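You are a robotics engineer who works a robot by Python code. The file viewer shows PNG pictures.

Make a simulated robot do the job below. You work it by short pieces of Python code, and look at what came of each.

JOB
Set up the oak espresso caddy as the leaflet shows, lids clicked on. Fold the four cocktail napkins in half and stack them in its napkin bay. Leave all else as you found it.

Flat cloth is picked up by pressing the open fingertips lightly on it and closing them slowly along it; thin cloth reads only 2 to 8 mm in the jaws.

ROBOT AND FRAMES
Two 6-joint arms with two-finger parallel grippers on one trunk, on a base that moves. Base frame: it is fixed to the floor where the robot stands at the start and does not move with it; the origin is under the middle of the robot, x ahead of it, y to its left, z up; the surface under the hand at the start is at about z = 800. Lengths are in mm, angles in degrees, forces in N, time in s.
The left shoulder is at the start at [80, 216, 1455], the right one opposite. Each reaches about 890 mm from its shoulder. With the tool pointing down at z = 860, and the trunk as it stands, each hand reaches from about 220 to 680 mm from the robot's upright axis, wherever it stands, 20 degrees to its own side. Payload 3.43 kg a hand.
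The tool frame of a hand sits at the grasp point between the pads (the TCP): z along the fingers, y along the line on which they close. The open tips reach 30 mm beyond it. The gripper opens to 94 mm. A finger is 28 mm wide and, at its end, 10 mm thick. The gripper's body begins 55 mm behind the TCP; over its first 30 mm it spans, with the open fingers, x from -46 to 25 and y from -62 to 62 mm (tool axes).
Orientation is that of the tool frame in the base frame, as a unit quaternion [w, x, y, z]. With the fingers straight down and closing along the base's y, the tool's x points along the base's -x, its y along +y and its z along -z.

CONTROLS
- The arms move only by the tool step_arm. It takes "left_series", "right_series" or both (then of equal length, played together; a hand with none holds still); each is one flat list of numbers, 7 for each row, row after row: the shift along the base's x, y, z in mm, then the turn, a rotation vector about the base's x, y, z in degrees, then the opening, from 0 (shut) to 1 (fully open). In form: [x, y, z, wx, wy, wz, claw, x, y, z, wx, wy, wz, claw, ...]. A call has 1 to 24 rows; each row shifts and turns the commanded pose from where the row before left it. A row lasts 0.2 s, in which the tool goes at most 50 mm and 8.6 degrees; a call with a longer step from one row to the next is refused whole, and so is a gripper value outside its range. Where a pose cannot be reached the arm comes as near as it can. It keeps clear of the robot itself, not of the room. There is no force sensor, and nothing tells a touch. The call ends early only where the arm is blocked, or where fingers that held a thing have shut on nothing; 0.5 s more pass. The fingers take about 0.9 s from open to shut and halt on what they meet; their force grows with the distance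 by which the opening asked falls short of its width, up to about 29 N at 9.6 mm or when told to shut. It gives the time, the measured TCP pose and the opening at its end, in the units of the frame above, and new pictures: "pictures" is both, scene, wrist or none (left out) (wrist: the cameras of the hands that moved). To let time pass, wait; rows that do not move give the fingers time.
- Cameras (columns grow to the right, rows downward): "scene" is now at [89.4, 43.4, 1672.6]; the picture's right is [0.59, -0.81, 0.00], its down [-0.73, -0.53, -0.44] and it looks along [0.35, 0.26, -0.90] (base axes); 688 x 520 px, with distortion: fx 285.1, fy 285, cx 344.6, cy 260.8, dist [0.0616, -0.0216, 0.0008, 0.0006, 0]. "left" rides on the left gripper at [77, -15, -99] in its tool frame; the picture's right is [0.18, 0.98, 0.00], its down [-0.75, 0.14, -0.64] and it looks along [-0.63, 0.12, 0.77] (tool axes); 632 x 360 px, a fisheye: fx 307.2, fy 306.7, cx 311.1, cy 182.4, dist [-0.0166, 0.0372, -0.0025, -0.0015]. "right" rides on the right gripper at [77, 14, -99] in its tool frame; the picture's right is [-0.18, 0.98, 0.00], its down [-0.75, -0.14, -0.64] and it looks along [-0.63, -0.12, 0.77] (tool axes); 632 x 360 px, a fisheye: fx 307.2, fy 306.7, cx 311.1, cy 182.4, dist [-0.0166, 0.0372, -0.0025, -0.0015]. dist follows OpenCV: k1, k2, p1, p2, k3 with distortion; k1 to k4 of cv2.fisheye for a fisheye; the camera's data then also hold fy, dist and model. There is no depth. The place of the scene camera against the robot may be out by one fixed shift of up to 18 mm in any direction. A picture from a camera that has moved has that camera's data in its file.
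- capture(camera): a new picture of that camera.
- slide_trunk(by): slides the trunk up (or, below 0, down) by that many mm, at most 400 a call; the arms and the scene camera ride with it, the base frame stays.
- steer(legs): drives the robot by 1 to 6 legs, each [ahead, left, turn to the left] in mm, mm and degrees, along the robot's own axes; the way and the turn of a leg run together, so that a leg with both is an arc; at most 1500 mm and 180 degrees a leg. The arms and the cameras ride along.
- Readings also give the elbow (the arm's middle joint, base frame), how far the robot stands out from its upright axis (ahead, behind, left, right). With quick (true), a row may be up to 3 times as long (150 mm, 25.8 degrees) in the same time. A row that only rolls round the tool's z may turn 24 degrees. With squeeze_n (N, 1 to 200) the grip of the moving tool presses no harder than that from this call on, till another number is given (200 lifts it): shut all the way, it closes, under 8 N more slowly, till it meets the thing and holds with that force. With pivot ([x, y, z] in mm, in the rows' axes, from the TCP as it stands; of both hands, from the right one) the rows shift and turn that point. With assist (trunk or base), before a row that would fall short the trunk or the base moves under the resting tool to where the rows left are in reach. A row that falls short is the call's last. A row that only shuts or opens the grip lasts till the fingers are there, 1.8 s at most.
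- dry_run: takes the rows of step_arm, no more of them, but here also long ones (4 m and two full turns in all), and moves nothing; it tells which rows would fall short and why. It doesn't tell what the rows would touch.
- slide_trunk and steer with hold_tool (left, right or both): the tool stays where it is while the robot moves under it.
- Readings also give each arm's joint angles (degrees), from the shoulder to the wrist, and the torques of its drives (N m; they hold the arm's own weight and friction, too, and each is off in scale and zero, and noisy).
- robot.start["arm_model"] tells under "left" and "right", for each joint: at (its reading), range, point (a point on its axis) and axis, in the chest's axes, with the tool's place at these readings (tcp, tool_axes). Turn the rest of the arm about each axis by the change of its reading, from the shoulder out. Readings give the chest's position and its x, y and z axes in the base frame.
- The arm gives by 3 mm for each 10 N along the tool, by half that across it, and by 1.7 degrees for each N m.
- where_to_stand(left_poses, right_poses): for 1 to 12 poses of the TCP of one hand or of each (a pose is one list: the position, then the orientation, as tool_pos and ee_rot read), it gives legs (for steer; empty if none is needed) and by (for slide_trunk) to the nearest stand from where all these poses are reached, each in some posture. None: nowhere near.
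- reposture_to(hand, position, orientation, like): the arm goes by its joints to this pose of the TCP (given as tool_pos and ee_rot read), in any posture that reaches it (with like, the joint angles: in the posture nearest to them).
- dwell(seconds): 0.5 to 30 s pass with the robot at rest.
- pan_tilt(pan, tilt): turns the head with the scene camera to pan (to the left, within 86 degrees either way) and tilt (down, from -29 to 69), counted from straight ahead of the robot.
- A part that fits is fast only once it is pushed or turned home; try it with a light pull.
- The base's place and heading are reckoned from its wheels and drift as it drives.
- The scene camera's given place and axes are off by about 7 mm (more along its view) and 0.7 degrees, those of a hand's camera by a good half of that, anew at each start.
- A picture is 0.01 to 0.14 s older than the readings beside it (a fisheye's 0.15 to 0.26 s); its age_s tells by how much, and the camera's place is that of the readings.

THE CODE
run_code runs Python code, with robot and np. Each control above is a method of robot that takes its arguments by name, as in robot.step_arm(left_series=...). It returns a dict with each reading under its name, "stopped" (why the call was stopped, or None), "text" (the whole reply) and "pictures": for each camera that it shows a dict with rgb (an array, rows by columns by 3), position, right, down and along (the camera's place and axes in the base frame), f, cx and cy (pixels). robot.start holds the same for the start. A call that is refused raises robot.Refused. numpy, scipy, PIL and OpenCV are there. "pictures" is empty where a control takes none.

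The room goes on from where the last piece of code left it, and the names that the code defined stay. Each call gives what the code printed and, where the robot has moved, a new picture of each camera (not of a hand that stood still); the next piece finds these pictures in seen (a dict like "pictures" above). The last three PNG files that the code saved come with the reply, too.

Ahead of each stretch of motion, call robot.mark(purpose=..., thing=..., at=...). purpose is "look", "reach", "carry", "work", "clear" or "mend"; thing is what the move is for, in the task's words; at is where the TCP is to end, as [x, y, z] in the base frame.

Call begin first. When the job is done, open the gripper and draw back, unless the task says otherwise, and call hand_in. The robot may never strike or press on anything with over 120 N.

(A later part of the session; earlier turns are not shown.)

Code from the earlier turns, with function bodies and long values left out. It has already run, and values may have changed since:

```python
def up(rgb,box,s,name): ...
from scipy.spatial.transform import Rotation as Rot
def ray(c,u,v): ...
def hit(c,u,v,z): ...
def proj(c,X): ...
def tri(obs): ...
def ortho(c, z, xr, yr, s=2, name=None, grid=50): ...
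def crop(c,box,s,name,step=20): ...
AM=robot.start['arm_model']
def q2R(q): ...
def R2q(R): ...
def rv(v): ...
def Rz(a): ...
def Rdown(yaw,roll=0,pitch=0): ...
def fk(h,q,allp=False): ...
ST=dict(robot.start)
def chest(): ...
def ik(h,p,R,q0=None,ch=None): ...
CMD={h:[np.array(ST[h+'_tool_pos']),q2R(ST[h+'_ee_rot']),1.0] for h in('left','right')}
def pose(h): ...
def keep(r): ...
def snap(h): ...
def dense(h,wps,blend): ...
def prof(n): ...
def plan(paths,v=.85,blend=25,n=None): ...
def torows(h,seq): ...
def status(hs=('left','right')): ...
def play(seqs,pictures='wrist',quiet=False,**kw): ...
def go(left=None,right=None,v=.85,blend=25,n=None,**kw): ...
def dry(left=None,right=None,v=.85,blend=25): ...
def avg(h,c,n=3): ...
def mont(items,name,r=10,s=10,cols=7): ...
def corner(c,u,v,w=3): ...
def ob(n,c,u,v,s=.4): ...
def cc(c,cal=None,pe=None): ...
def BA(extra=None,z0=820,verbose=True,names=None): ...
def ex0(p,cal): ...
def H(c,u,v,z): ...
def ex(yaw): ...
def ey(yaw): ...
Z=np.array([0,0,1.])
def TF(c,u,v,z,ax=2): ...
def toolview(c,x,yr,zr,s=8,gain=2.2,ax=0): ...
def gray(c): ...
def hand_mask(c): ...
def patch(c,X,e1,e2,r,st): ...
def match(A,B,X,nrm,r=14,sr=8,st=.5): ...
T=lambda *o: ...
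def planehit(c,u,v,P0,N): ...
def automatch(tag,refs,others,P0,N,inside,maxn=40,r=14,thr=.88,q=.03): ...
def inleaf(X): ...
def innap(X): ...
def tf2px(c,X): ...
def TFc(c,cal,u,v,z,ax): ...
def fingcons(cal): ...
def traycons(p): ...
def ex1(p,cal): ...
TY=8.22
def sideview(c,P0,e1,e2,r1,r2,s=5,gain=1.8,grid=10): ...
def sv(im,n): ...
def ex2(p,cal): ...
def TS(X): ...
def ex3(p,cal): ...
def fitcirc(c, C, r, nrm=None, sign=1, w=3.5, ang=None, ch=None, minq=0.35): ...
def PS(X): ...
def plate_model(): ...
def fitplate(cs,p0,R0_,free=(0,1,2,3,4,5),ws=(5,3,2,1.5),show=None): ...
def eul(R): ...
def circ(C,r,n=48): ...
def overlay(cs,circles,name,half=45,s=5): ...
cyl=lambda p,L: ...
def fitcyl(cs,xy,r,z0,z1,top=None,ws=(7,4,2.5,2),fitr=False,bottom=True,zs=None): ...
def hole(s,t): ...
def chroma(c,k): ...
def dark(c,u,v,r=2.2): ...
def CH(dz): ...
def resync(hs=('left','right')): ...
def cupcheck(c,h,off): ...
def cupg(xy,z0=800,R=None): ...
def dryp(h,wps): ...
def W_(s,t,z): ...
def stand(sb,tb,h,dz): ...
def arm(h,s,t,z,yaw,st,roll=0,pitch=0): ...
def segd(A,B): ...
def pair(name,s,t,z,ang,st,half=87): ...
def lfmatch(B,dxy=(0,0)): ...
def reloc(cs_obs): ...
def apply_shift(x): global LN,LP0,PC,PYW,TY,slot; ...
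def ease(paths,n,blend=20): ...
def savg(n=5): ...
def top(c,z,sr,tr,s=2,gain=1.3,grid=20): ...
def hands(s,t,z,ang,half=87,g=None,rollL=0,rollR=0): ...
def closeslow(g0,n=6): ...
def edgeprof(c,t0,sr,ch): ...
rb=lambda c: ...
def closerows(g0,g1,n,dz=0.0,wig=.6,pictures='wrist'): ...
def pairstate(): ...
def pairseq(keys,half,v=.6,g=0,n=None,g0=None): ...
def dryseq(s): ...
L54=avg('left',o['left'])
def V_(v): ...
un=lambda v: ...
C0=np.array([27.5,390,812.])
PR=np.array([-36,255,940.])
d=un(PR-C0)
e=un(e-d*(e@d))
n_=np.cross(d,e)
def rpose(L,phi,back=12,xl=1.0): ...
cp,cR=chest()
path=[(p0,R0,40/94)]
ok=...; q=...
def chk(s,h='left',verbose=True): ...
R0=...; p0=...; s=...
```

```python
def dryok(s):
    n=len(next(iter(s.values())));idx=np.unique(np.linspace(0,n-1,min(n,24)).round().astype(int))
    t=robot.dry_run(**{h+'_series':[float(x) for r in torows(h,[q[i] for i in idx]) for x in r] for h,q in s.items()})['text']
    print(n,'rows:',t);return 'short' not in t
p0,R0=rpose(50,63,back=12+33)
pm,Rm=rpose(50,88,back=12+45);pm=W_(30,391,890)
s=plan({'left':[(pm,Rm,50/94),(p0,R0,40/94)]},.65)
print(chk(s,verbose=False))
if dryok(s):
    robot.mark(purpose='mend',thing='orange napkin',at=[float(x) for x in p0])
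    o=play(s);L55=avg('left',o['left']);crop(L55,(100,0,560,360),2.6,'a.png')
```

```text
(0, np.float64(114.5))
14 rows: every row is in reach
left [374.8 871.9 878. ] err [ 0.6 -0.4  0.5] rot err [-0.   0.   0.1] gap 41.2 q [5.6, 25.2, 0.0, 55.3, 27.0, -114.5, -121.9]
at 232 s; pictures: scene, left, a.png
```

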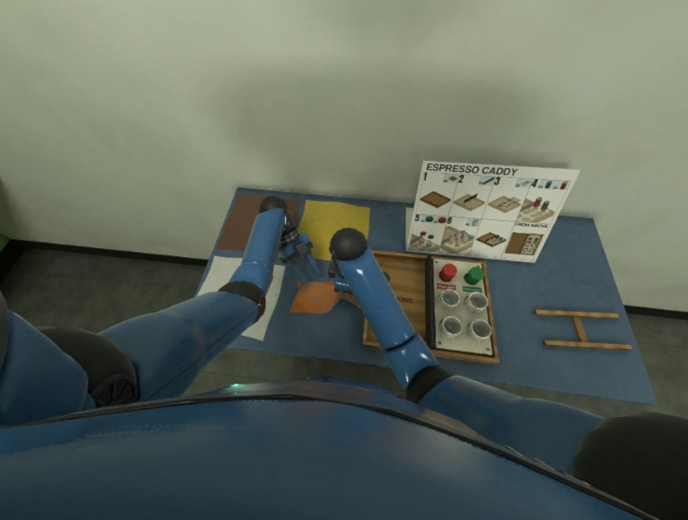

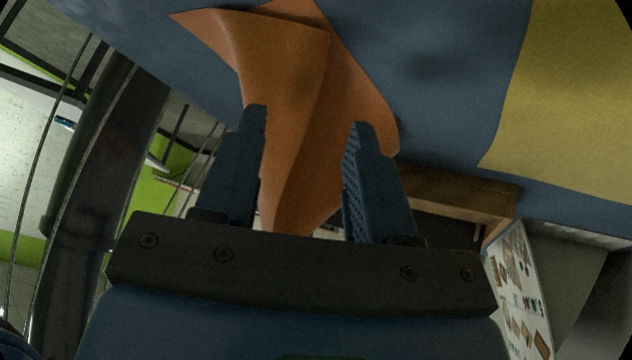

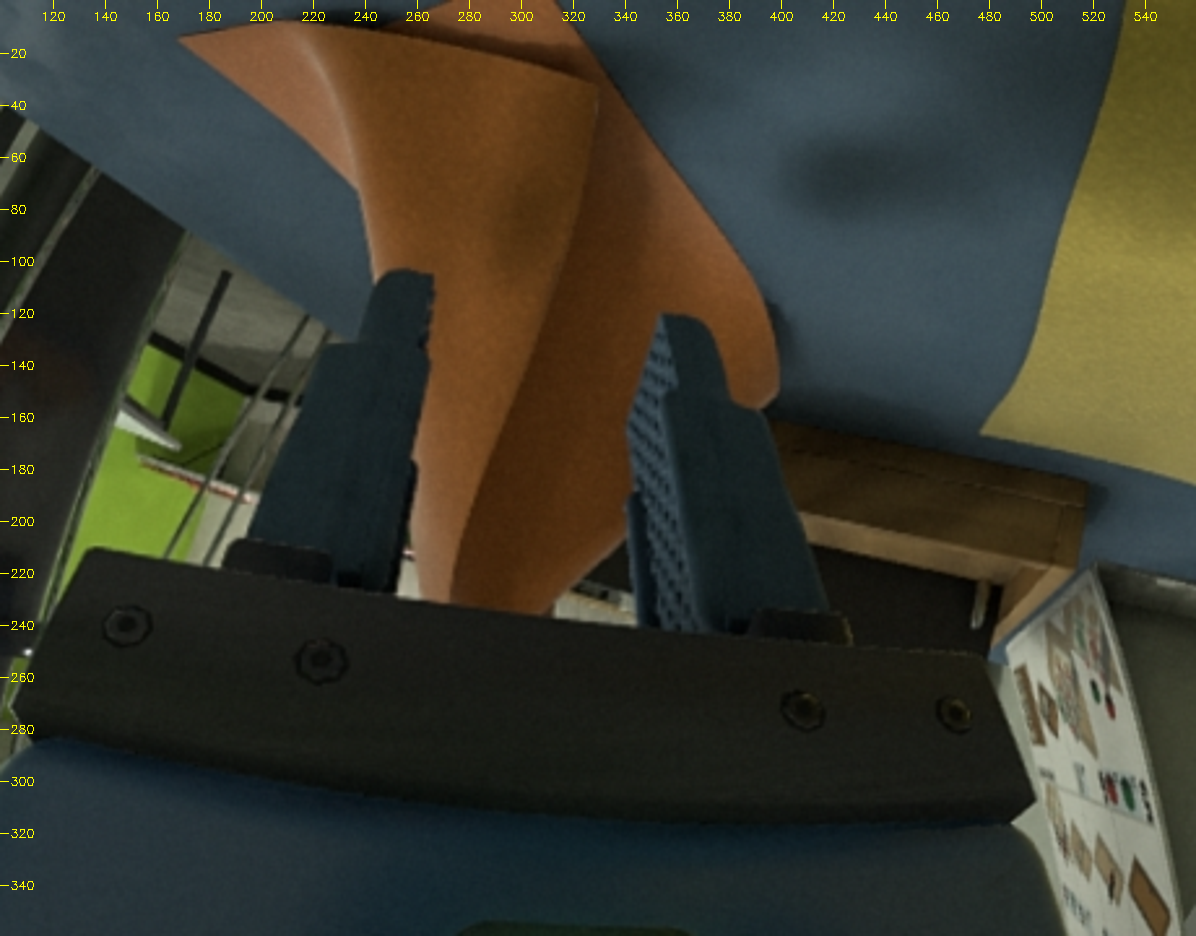

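```python
X=T((L54,323.5,94),(L55,329.5,32));print('C0',TS(X[0]),X[1])
X=T((L54,198.5,61),(L55,168,14));print('A',TS(X[0]),X[1])
# crest: intersect L55 rays with the surface of L54 rays
r54=np.array([(323.5,94),(312,127),(300,158),(290,181),(280,206),(270,231)]);
f54=lambda v: np.interp(v,r54[:,1],r54[:,0])
tp,tR=L55['tp'],L55['tR']
for uv in [(329,45),(326,65),(320,87),(312,112),(303,140),(291,168),(280,195),(273,225)]:
    best=None
    for v in np.arange(90,235,.5):
        X,er=T((L54,f54(v),v),(L55,*uv));m=np.linalg.norm(er)
        if best is None or m<best[0]: best=(m,v,X)
    print(uv,round(best[0],2),best[1],TS(best[2]),'tool',tR.T@(best[2]-tp))
```

```text
C0 [ 27.8 388.6 809.4] [array([0., 0.]), array([-0., -0.])]
A [-77.2 419.7 803.7] [array([-0. , -0.1]), array([0. , 0.1])]
(329, 45) 0.0 102.5 [ 25.4 381.9 812.1] tool [44.3  2.3 50.1]
(326, 65) 0.17 115.0 [ 21.9 373.2 818.3] tool [33.   3.1 51.3]
(320, 87) 0.17 128.5 [ 17.9 365.3 827.4] tool [20.5  2.6 50.3]
(312, 112) 0.0 144.0 [ 13.2 357.4 838.7] tool [ 6.1  1.  48. ]
(303, 140) 0.0 163.5 [  7.2 347.6 852.1] tool [-11.2  -1.   45.7]
(291, 168) 0.0 183.0 [  1.2 340.7 867.8] tool [-28.1  -5.1  40.4]
(280, 195) 0.0 204.5 [ -4.7 333.5 884. ] tool [-45.5  -9.   34.8]
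(273, 225) 0.71 234.5 [-11.7 320.3 902.4] tool [-68.8 -10.8  31. ]
at 232 s; pictures: none, as the robot has not moved
```

```python
p,R,g=CMD['left']
p1=p+R[:,2]*37
print(TS(p1),'lowest',min((p1+R@np.array([x,y,30]))[2] for x in(-14,14) for y in(-27,27)))
s=plan({'left':[(p1,R,34/94)]},.3)
if dryok(s):
    robot.mark(purpose='mend',thing='orange napkin',at=[float(x) for x in p1])
    s['left'].append((p1,R,0.0))
    o=play(s);L56=avg('left',o['left']);crop(L56,(100,0,560,360),2.6,'a.png')
```

```text
[ 15.4 359.3 850.4] lowest 813.8900050032453
4 rows: every row is in reach
left [357.4 852.8 851. ] err [-0.5 -0.3  0.6] rot err [-0.1  0.1  0. ] gap 2.1 q [3.8, 22.6, 0.0, 54.2, 27.2, -110.6, -122.0]
at 234 s; pictures: scene, left, a.png
```

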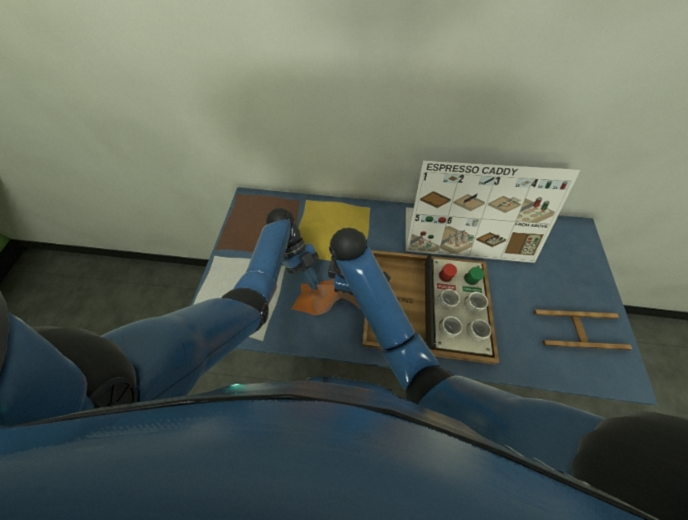

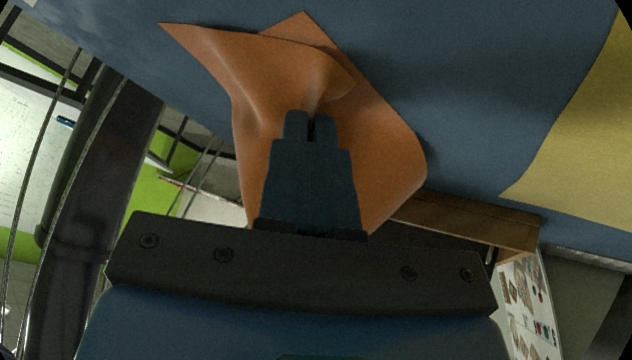

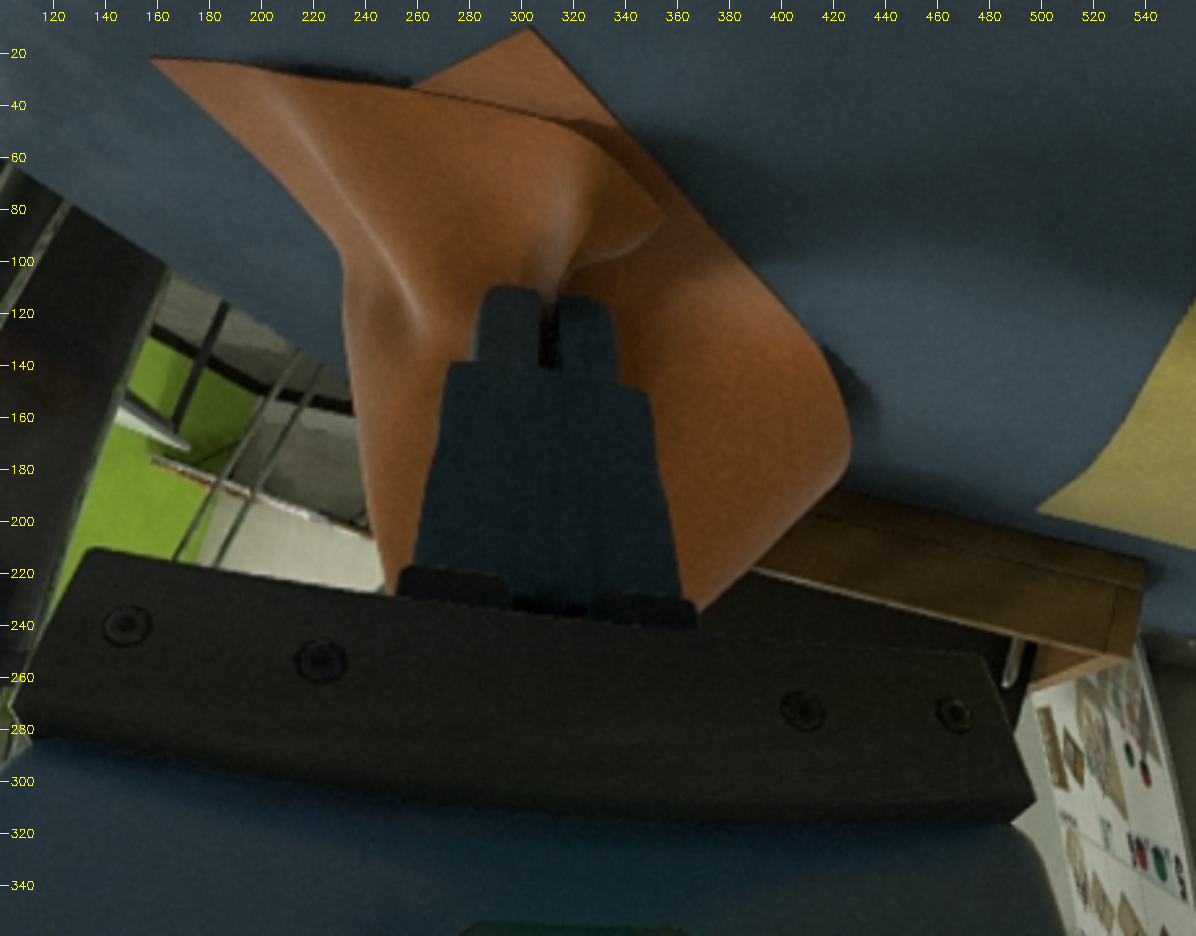

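```python
from scipy.spatial.transform import Slerp
HALF=78
pL,RL,_=CMD['left'];pR,RR,_=CMD['right']
(aL,aR)=hands(-33+HALF*np.cos(np.radians(72)),241.6+HALF*np.sin(np.radians(72)),956,72,HALF,0)
cR0=pR+RR[:,2]*12;cL0=pL+RL[:,2]*10;cL1=aL[0]+aL[1][:,2]*10
v0=cL0-cR0;v1=cL1-cR0;print(np.linalg.norm(v0),np.linalg.norm(v1))
# intermediate orientation: perpendicular to crease without roll
def liftseq(n):
    out={'left':[],'right':[]}
    x0=RL[:,0];z0=un(-Z+x0*(Z@x0));roll0=np.degrees(np.arctan2(np.cross(z0,RL[:,2])@x0,z0@RL[:,2]))
    for u in prof(n)[0]:
        v=un(un(v0)*(1-u)+un(v1)*u)*(np.linalg.norm(v0)*(1-u)+np.linalg.norm(v1)*u)
        x=un(x0*(1-u)+aL[1][:,0]*u);z=un(-Z+x*(Z@x));z=rv(x*roll0*max(0,1-u*2)**1.5)@z
        R=np.stack([x,np.cross(z,x),z],1)
        out['left'].append((cR0+v-z*10,R,0))
        out['right'].append((pR*(1-u)+aR[0]*u,Slerp([0,1],Rot.from_matrix([RR,aR[1]]))(u).as_matrix(),0))
    return out
sl=liftseq(16);print(chk(sl));dryok(sl)
```

```text
156.68412228895593 155.98727441106982
[ 16. 361. 853.] [   4.   21.    0.   57.   27. -110. -121.] 0.0
[ 16. 365. 858.] [   5.   18.    0.   64.   27. -110. -119.] 0.0
[ 16. 369. 864.] [   5.   16.    0.   70.   27. -110. -117.] 0.0
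[ 17. 373. 871.] [   5.   13.    0.   76.   26. -109. -115.] 0.0
[ 17. 376. 879.] [   5.   11.    0.   82.   25. -109. -114.] 0.0
[ 17. 379. 886.] [   5.    9.    0.   86.   23. -108. -112.] 0.0
[ 17. 382. 894.] [   5.    8.    0.   90.   21. -108. -111.] 0.0
[ 17. 385. 902.] [   4.    7.    0.   94.   19. -108. -110.] 0.0
[ 17. 387. 910.] [   3.    6.    0.   96.   17. -108. -108.] 0.0
[ 17. 388. 918.] [   2.    6.    0.   99.   14. -109. -107.] 0.0
[ 17. 389. 926.] [   1.    5.    0.  101.   11. -110. -106.] 0.0
[ 17. 390. 933.] [  -1.    5.    0.  103.    8. -111. -105.] 0.0
[ 16. 390. 941.] [  -2.    5.    0.  105.    6. -111. -104.] 0.0
[ 16. 390. 949.] [  -4.    4.    0.  107.    3. -112. -103.] 0.0
[ 15. 390. 954.] [  -5.    4.    0.  108.    1. -113. -102.] 0.0
[ 15. 390. 956.] [  -5.    4.    0.  109.   -0. -113. -102.] 0.0
(0, np.float64(113.0))
16 rows: every row is in reach
at 235 s; pictures: scene
```

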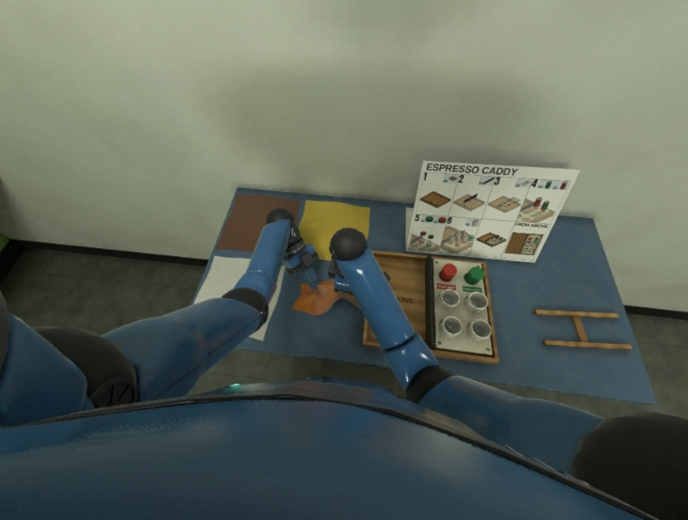

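```python
robot.mark(purpose='work',thing='fold the orange napkin',at=[float(x) for x in sl['left'][-1][0]])
o=play(sl);L57=avg('left',o['left']);R24=avg('right',o['right'])
crop(L57,(100,0,560,360),2,'a.png');crop(R24,(100,0,560,360),2,'b.png')
S12=savg();crop(S12,(220,200,440,380),5,'c.png')
```

```text
left [353.2 883.2 956.7] err [-0.2 -0.2  0.7] rot err [-0.1 -0.1  0.1] gap 2.1 q [-5.0, 4.3, 0.0, 108.9, 0.1, -113.1, -102.1]
right [326.6 730.1 956.4] err [0.2 0.3 0.4] rot err [-0.1  0.1  0.3] gap 1.9 q [-37.7, 10.2, 0.0, 101.3, 0.0, -111.7, -35.4]
at 239 s; pictures: scene, right, left, a.png, b.png, c.png
```

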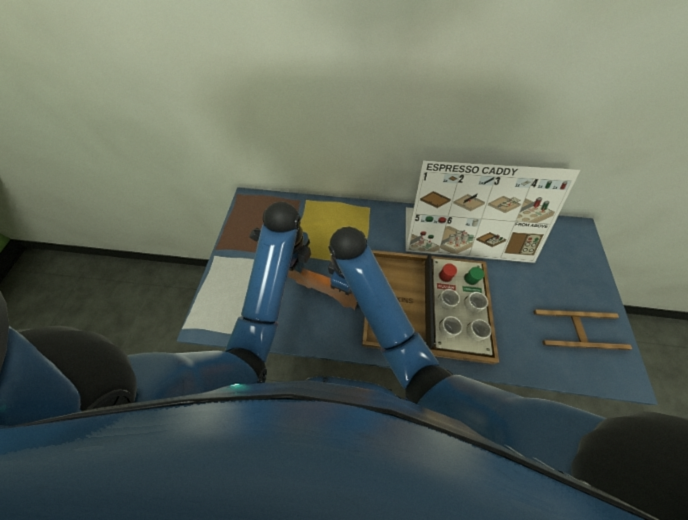

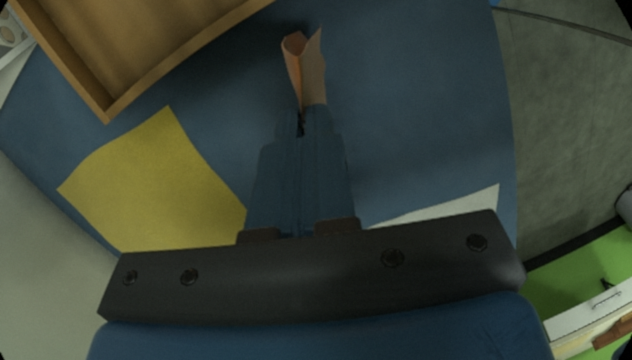

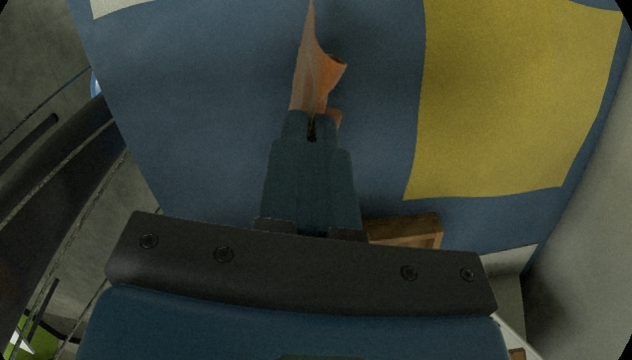

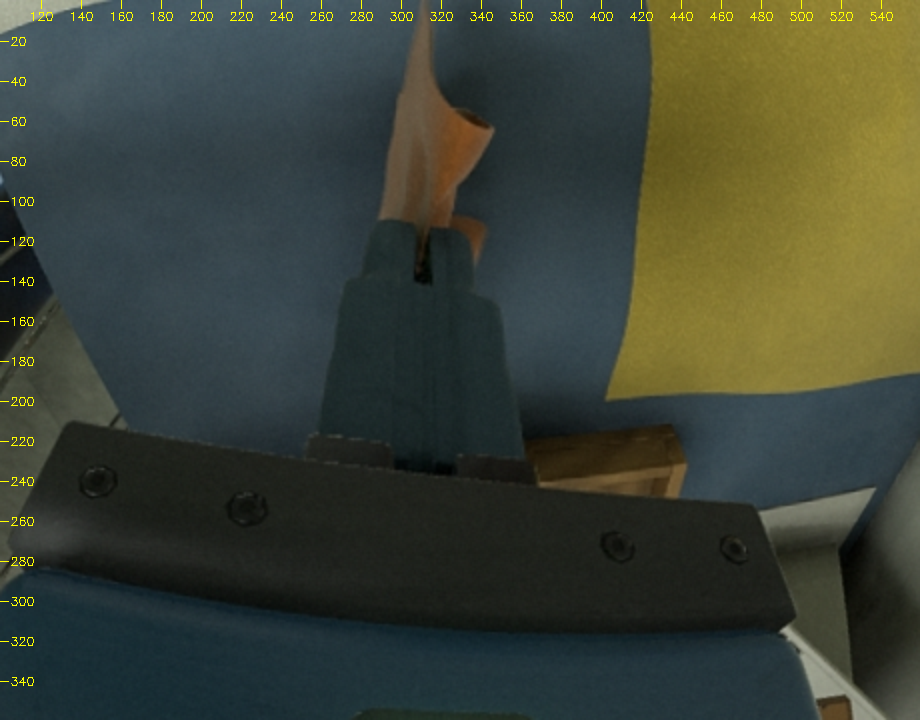

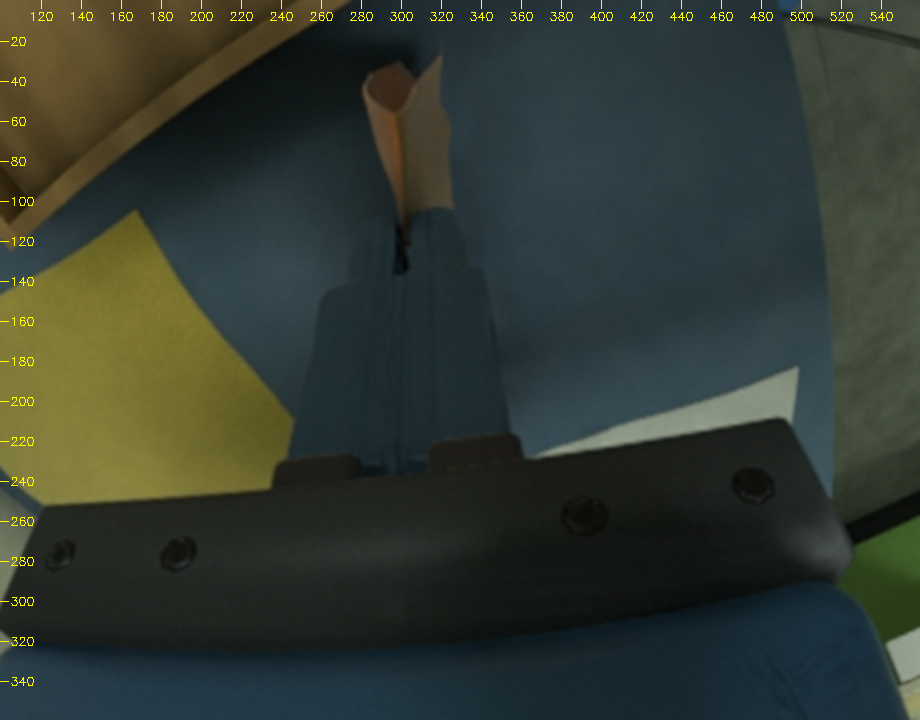

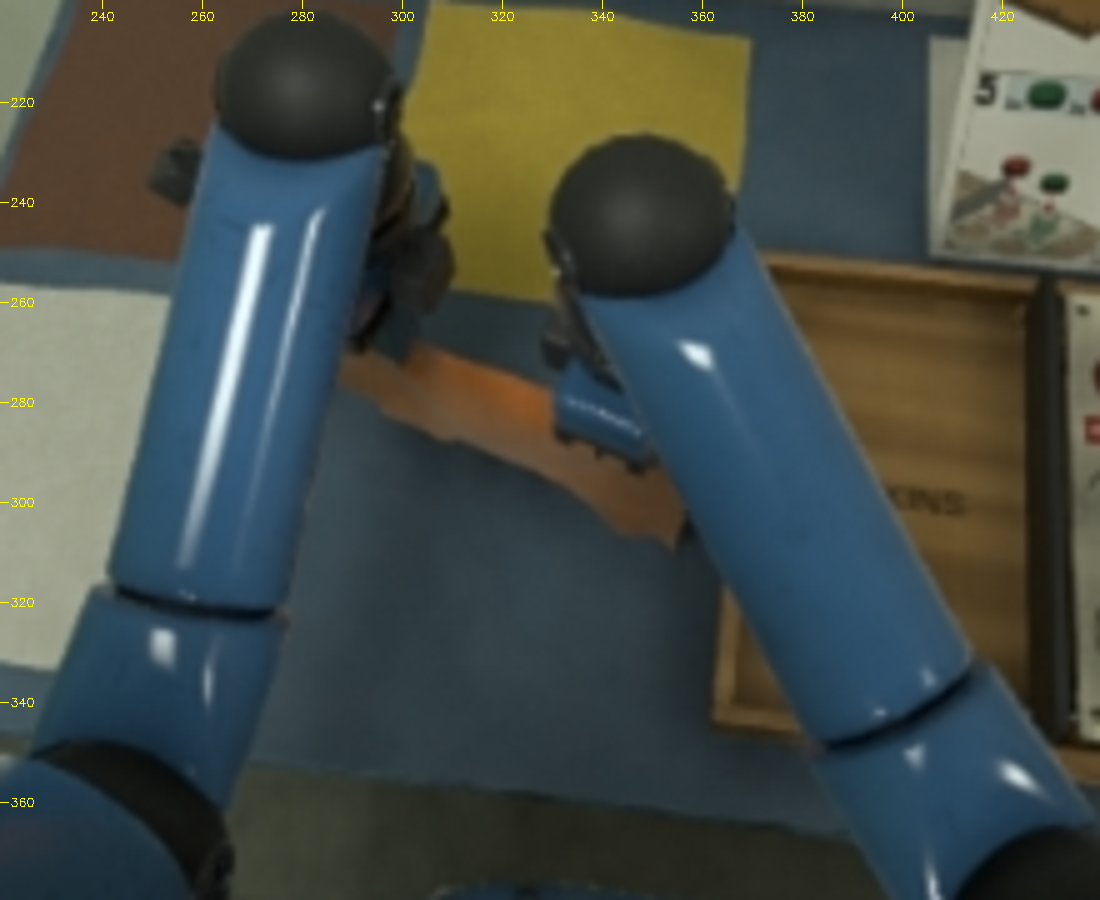

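```python
st,hf=pairstate();print(st,hf)
sA=pairseq([st,(-8,255,955,28,0,3),(-6,190,948,6,0,8),(-6,112,925,0,0,10)],HALF,v=.6)
print(chk(sA,'left',False),chk(sA,'right',False));dryok(sA)
```

```text
[ -8.9 315.8 956.   72.    0.    0. ] 78.0
(0, np.float64(112.9)) (0, np.float64(112.9))
18 rows: every row is in reach
at 239 s; pictures: scene
```

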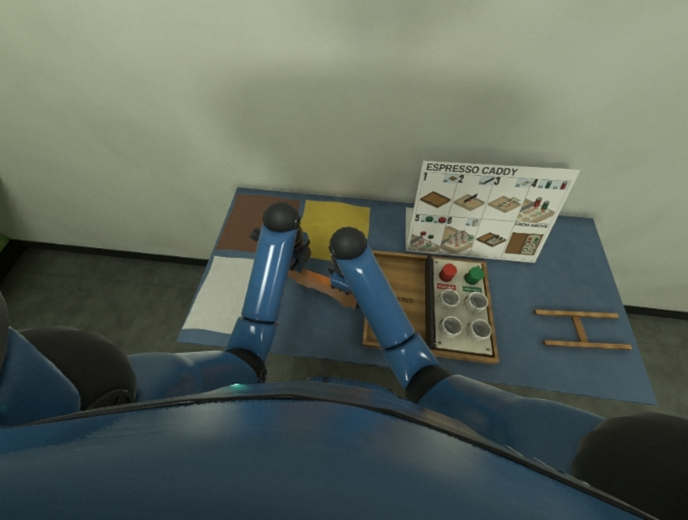

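```python
def gapseq(s,dz=0,verbose=True):
    cp,cR=chest();ch=(cp+Z*dz,cR);q={h:ST[h+'_joint angles'] for h in s};mn=1e9
    for i in range(len(s['left'])):
        P={};E={}
        for h in s:
            p,R,g=s[h][i];q[h],E[h]=ik(h,p,R,q[h],ch);a,b,pts=fk(h,q[h],True);P[h]=[ch[0]+cR@x for x in pts]+[p]
        seg=lambda h:[np.linspace(P[h][3],P[h][5],30),np.linspace(P[h][5],P[h][7],15)]
        A=np.vstack(seg('left'));B=np.vstack(seg('right'));g=np.linalg.norm(A[:,None]-B[None],axis=2).min();mn=min(mn,g)
        if verbose: print(np.round(TS(s['left'][i][0])),np.round(TS(s['right'][i][0])),round(g),np.round(q['left'][[3,5,6]]),E['left'],np.round(q['right'][[3,5,6]]),E['right'])
    return mn
gapseq(sA)
```

```text
[ 18. 388. 956.] [-36. 242. 956.] 152 [ 108. -113. -104.] 0.0 [ 102. -112.  -33.] 0.0
[ 23. 384. 956.] [-41. 241. 956.] 149 [ 107. -113. -107.] 0.0 [ 103. -112.  -29.] 0.0
[ 29. 376. 956.] [-47. 240. 956.] 146 [ 106. -112. -111.] 0.0 [ 104. -112.  -23.] 0.0
[ 35. 367. 956.] [-52. 238. 956.] 142 [ 104. -112. -115.] 0.0 [ 105. -112.  -18.] 0.0
[ 40. 356. 956.] [-58. 235. 956.] 138 [ 103. -112. -119.] 0.0 [ 106. -113.  -13.] 0.0
[ 46. 344. 956.] [-63. 232. 956.] 134 [ 101. -111. -122.] 0.0 [ 107. -113.   -8.] 0.0
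[ 50. 331. 956.] [-67. 228. 956.] 130 [ 100. -111. -126.] 0.0 [ 108. -113.   -3.] 0.0
[ 55. 316. 955.] [-71. 225. 955.] 126 [  98. -111. -129.] 0.0 [ 109. -113.    2.] 0.0
[ 59. 301. 955.] [-75. 221. 955.] 122 [  97. -110. -132.] 0.0 [ 110. -113.    7.] 0.0
[ 62. 285. 955.] [-78. 217. 955.] 117 [  95. -109. -135.] 0.0 [ 111. -113.   12.] 0.0
[ 66. 266. 954.] [-81. 212. 954.] 113 [  92. -109. -139.] 0.0 [ 112. -112.   17.] 0.0
[ 69. 244. 953.] [-82. 205. 953.] 110 [  90. -108. -142.] 0.0 [ 113. -111.   21.] 0.0
[ 71. 221. 951.] [-83. 195. 951.] 109 [  87. -106. -144.] 0.0 [ 115. -110.   25.] 0.0
[ 72. 198. 948.] [-84. 182. 948.] 109 [  84. -105. -146.] 0.0 [ 116. -109.   26.] 0.0
[ 72. 173. 943.] [-84. 164. 943.] 112 [  80. -103. -146.] 0.0 [ 117. -108.   26.] 0.0
[ 72. 143. 935.] [-84. 140. 935.] 116 [  74. -100. -145.] 0.0 [ 118. -106.   23.] 0.0
[ 72. 121. 928.] [-84. 121. 928.] 119 [  69.  -97. -144.] 0.0 [ 118. -105.   20.] 0.0
[ 72. 112. 925.] [-84. 112. 925.] 121 [  67.  -96. -143.] 0.0 [ 118. -105.   19.] 0.0
at 239 s; pictures: none, as the robot has not moved
```

```python
robot.mark(purpose='carry',thing='orange napkin',at=[float(x) for x in sA['right'][-1][0]])
o=play(sA);L58=avg('left',o['left']);R25=avg('right',o['right'])
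crop(L58,(100,0,560,360),2,'a.png');crop(R25,(100,0,560,360),2,'b.png')
S13=savg();crop(S13,(280,200,500,380),5,'c.png')
```

```text
left [448.5 615.2 925.9] err [ 0.  -0.9  0.9] rot err [0.2 0.1 0.1] gap 2.1 q [-35.8, 29.7, 0.0, 66.6, -0.1, -96.5, -143.2]
right [294.  594.6 925.7] err [0.  0.3 0.7] rot err [-0.3  0.1  0. ] gap 1.9 q [-17.2, -9.8, 0.0, 117.6, 9.6, -104.9, 19.1]
at 243 s; pictures: scene, right, left, a.png, b.png, c.png
```

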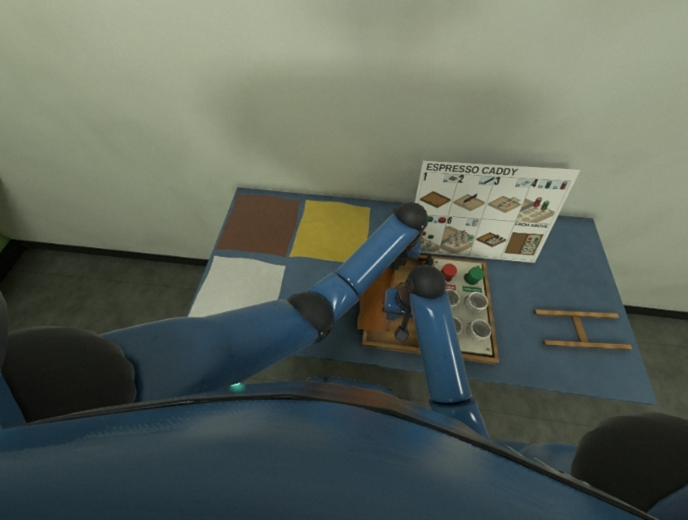

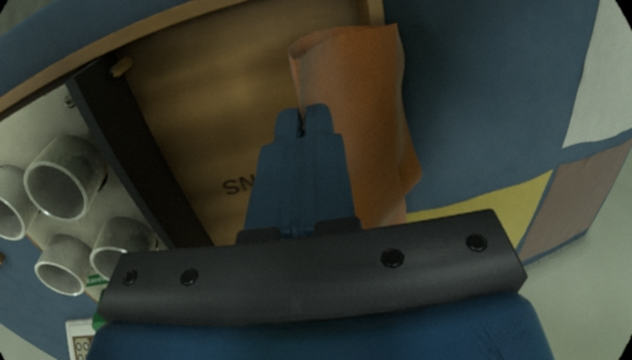

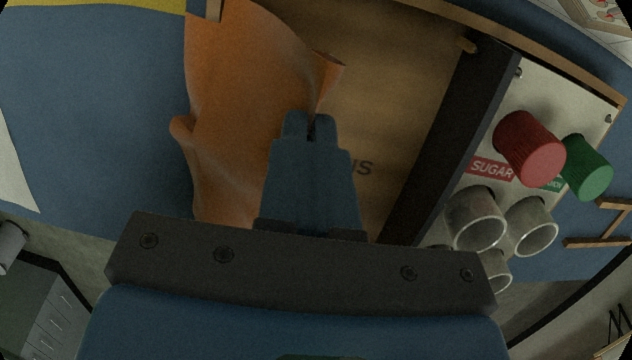

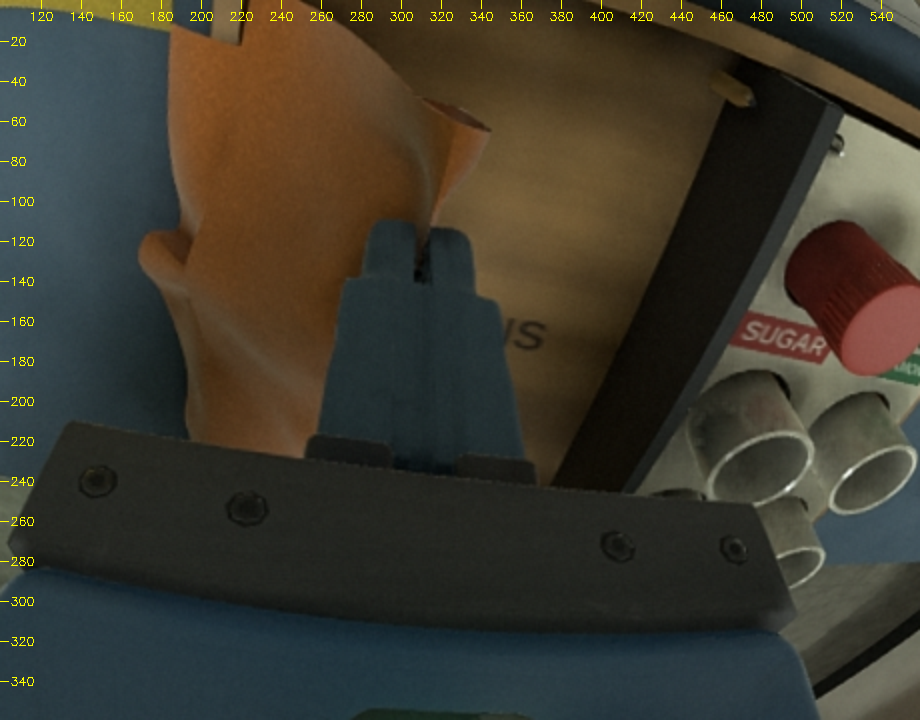

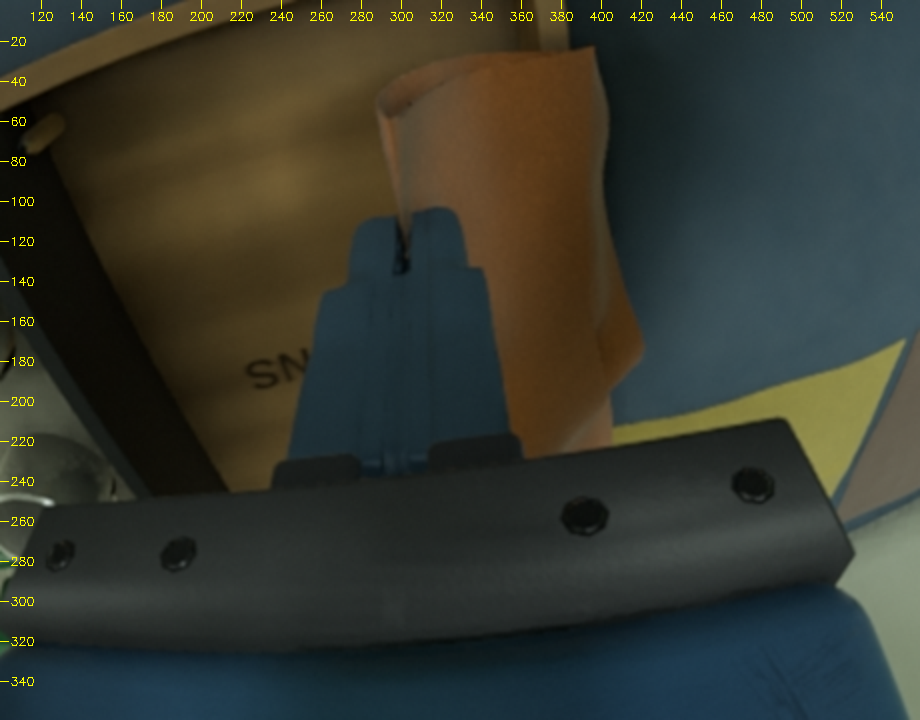

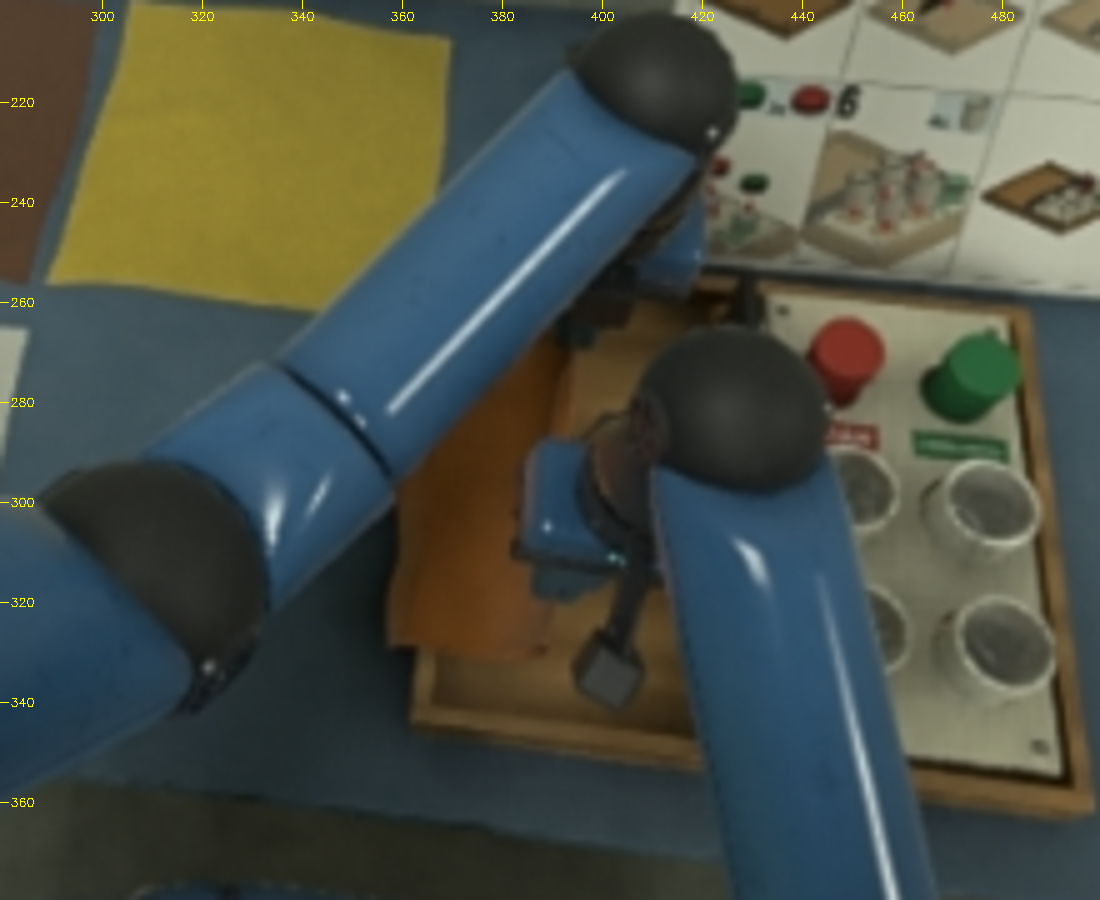

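```python
a=top(L58,833,(-170,190),(-10,260),2.2,1.6);b=top(R25,833,(-170,190),(-10,260),2.2,1.6)
sv(np.hstack([a,b]),'a.png')
crop(L58,(150,0,370,160),5,'b.png')
```

```text
at 243 s; pictures: a.png, b.png
```

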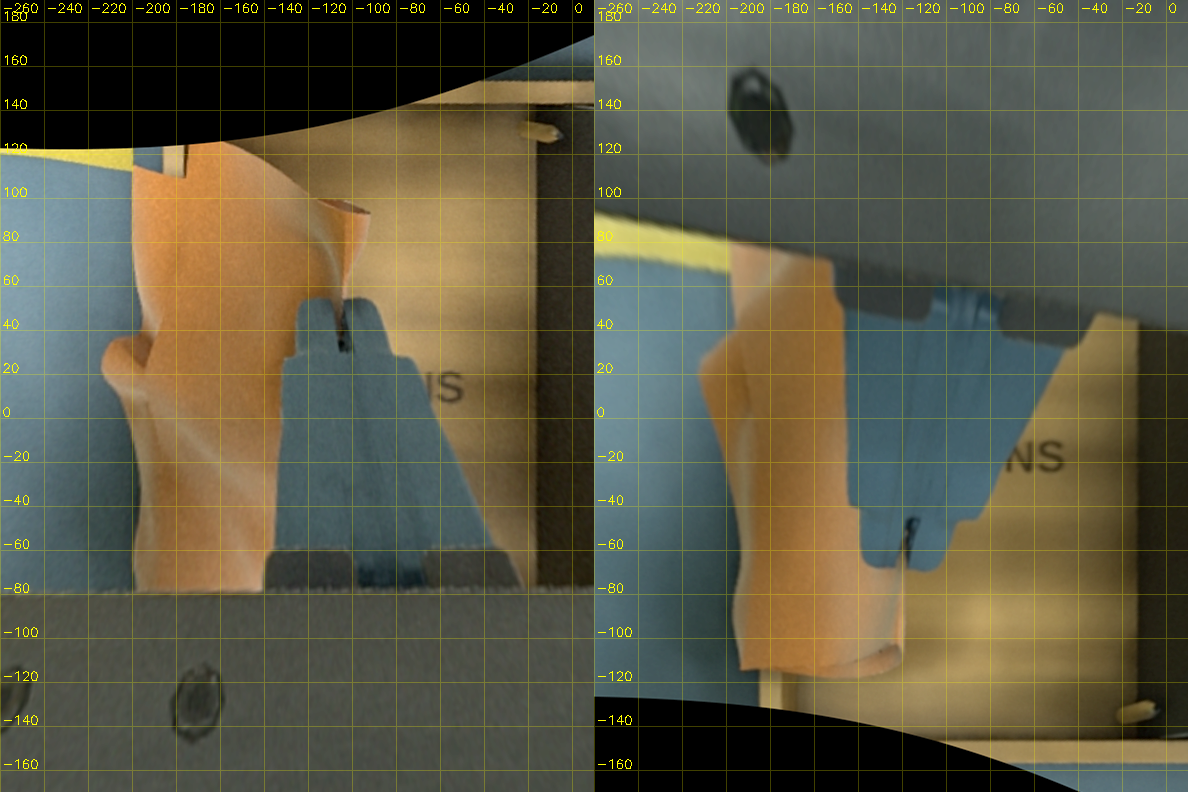

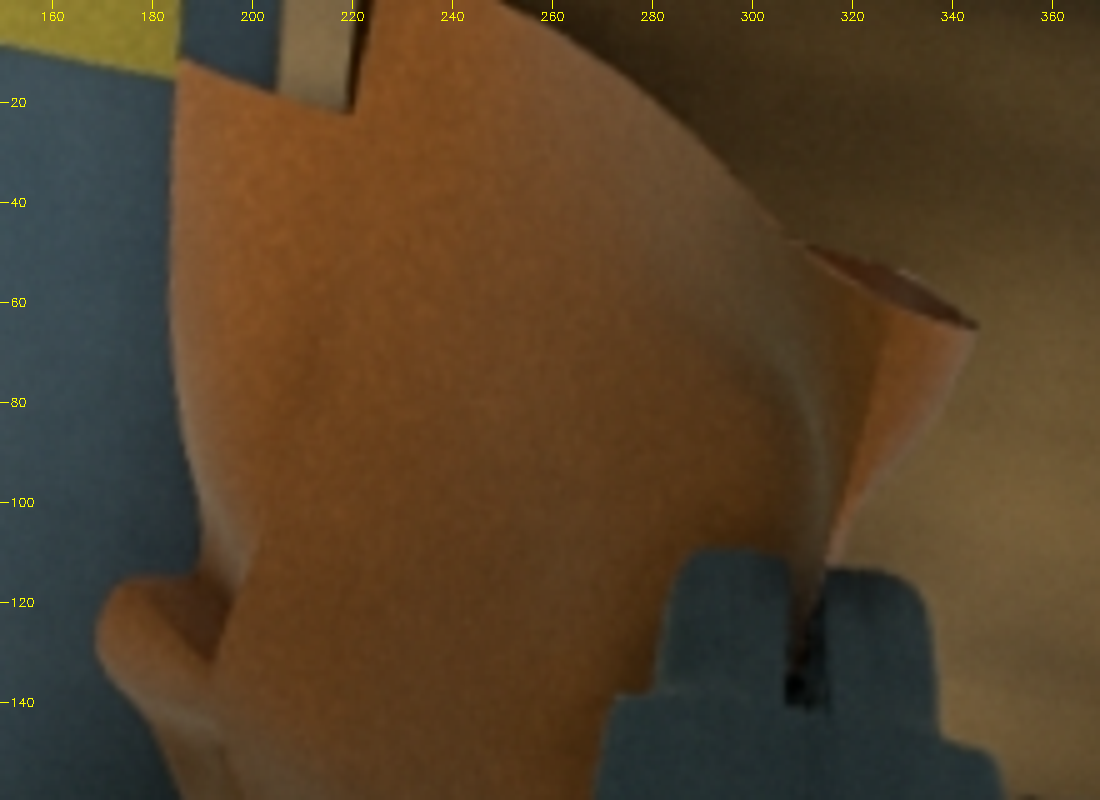

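```python
robot.mark(purpose='carry',thing='orange napkin',at=[float(x) for x in W_(-84,44,848)])
r=robot.slide_trunk(by=-35);keep(r);resync();status()
st,hf=pairstate();st[5]=10;print(st,hf)
sC=pairseq([st,(-6,76,872,0,0,10),(-6,44,848,0,0,10)],HALF,v=.3)
print(gapseq(sC))
if dryok(sC):
    o=play(sC);L59=avg('left',o['left']);R26=avg('right',o['right'])
    crop(L59,(60,0,560,300),2,'a.png');crop(R26,(60,0,560,300),2,'b.png')
    S14=savg();crop(S14,(300,220,500,380),5,'c.png')
```

```text
left [448.6 615.8 890.8] err [0. 0. 0.] rot err [0.2 0.1 0.1] gap 2.1 q [-35.8, 29.6, 0.0, 66.6, -0.1, -96.4, -143.3]
right [294.4 594.3 890.7] err [0. 0. 0.] rot err [-0.3  0.1  0. ] gap 1.9 q [-17.1, -9.8, 0.0, 117.5, 9.7, -104.9, 19.0]
[ -5.7 111.8 890.8  -0.1   0.   10. ] 77.84582519313417
[ 72. 107. 889.] [-84. 107. 889.] 122 [  65.  -95. -143.] 0.0 [ 117. -104.   18.] 0.0
[ 72.  98. 884.] [-84.  98. 884.] 124 [  63.  -94. -142.] 0.0 [ 117. -104.   16.] 0.0
[ 72.  86. 878.] [-84.  86. 878.] 126 [  59.  -92. -141.] 0.0 [ 116. -103.   14.] 0.0
[ 72.  75. 871.] [-84.  75. 871.] 128 [  55.  -89. -140.] 0.0 [ 116. -102.   11.] 0.0
[ 72.  64. 864.] [-84.  64. 864.] 130 [  50.  -86. -140.] 0.0 [ 115. -101.    9.] 0.0
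[ 72.  54. 856.] [-84.  54. 856.] 132 [  44.  -83. -139.] 0.0 [ 114. -100.    6.] 0.0
[ 72.  47. 851.] [-84.  47. 851.] 134 [  40.  -80. -138.] 0.0 [113. -99.   5.] 0.0
[ 72.  44. 848.] [-84.  44. 848.] 134 [  38.  -79. -138.] 0.0 [112. -99.   4.] 0.0
121.7829361573341
8 rows: every row is in reach
left [457.8 549.7 850. ] err [-0.2  0.9  2. ] rot err [0.3 0.  0.2] gap 2.1 q [-41.2, 41.7, 0.0, 37.8, -0.3, -79.8, -137.8]
right [302.6 527.3 848.3] err [-0.9  0.3  0.3] rot err [-0.3  0.1  0. ] gap 1.9 q [-3.5, -12.6, 0.0, 112.3, 9.8, -99.2, 4.3]
at 246 s; pictures: scene, right, left, a.png, b.png, c.png
```

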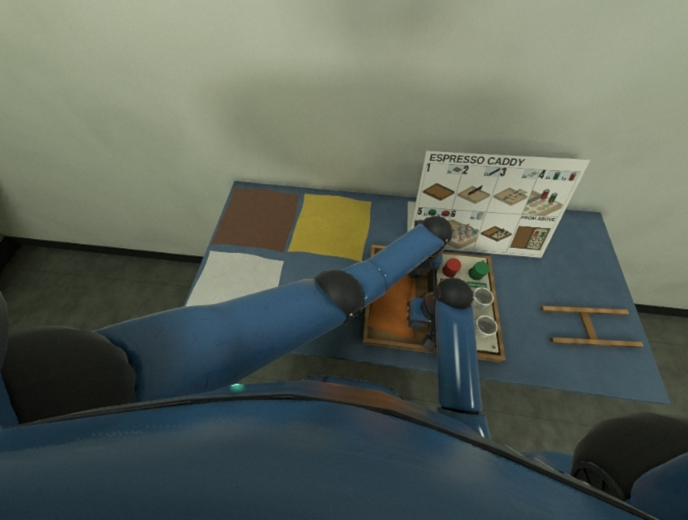

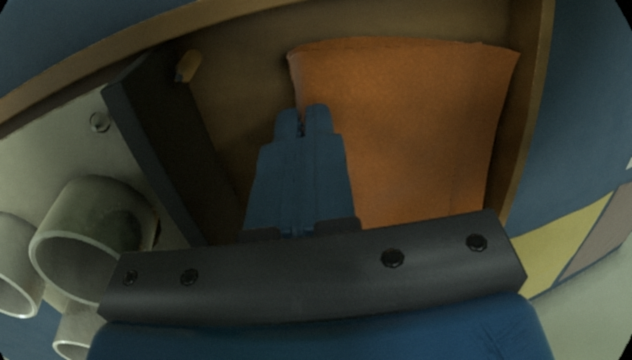

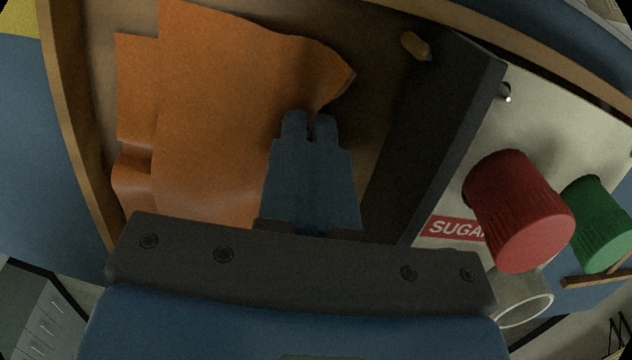

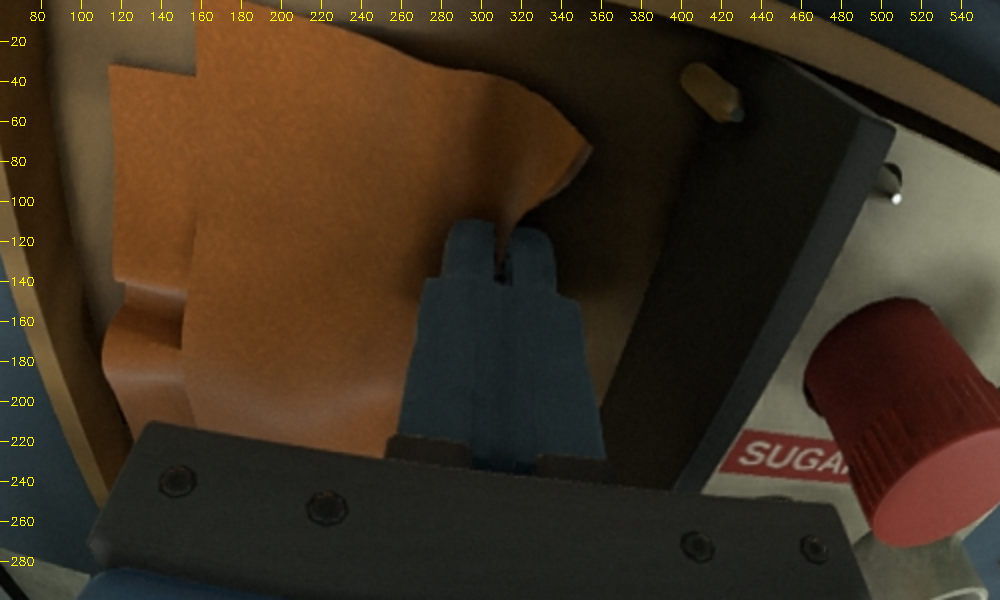

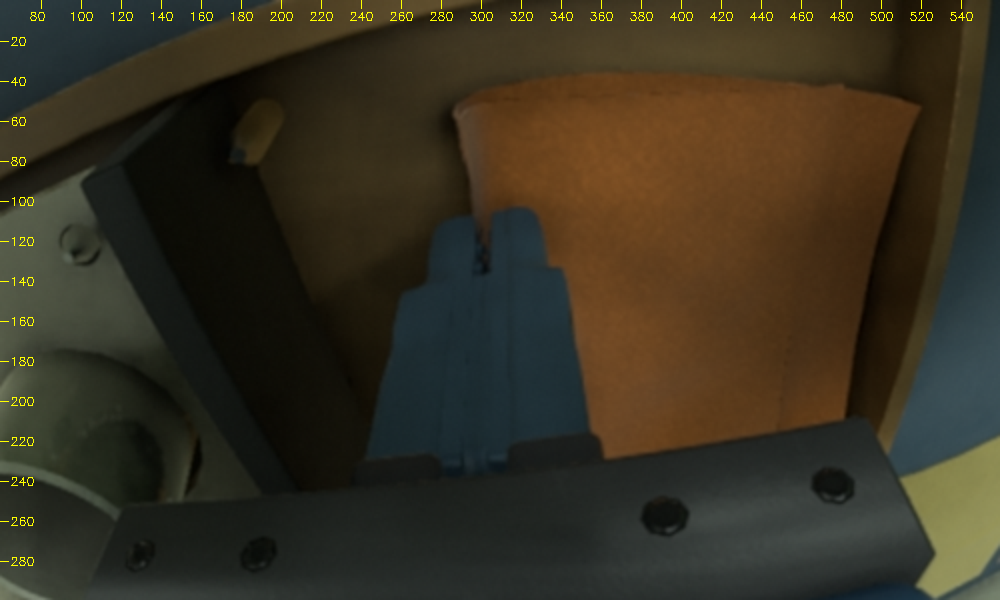

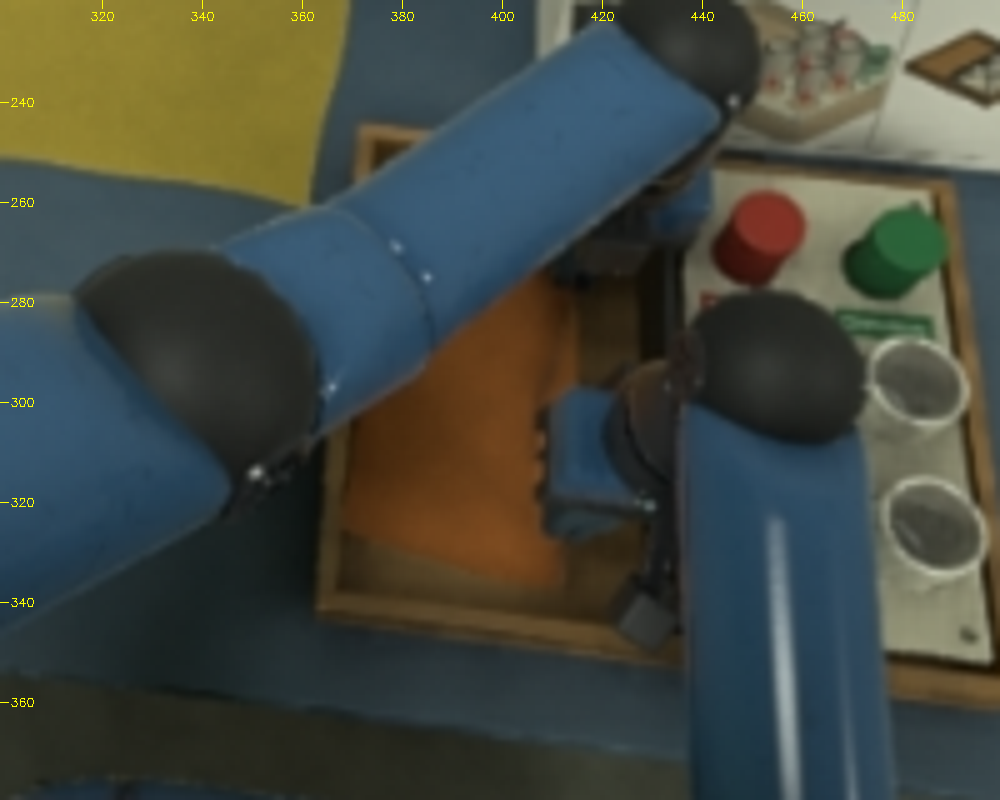

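```python
a=top(L59,814,(-160,160),(-10,200),2.8,1.8);b=top(R26,814,(-160,160),(-10,200),2.8,1.8)
sv(np.hstack([a,b]),'a.png')
```

```text
at 246 s; pictures: a.png
```

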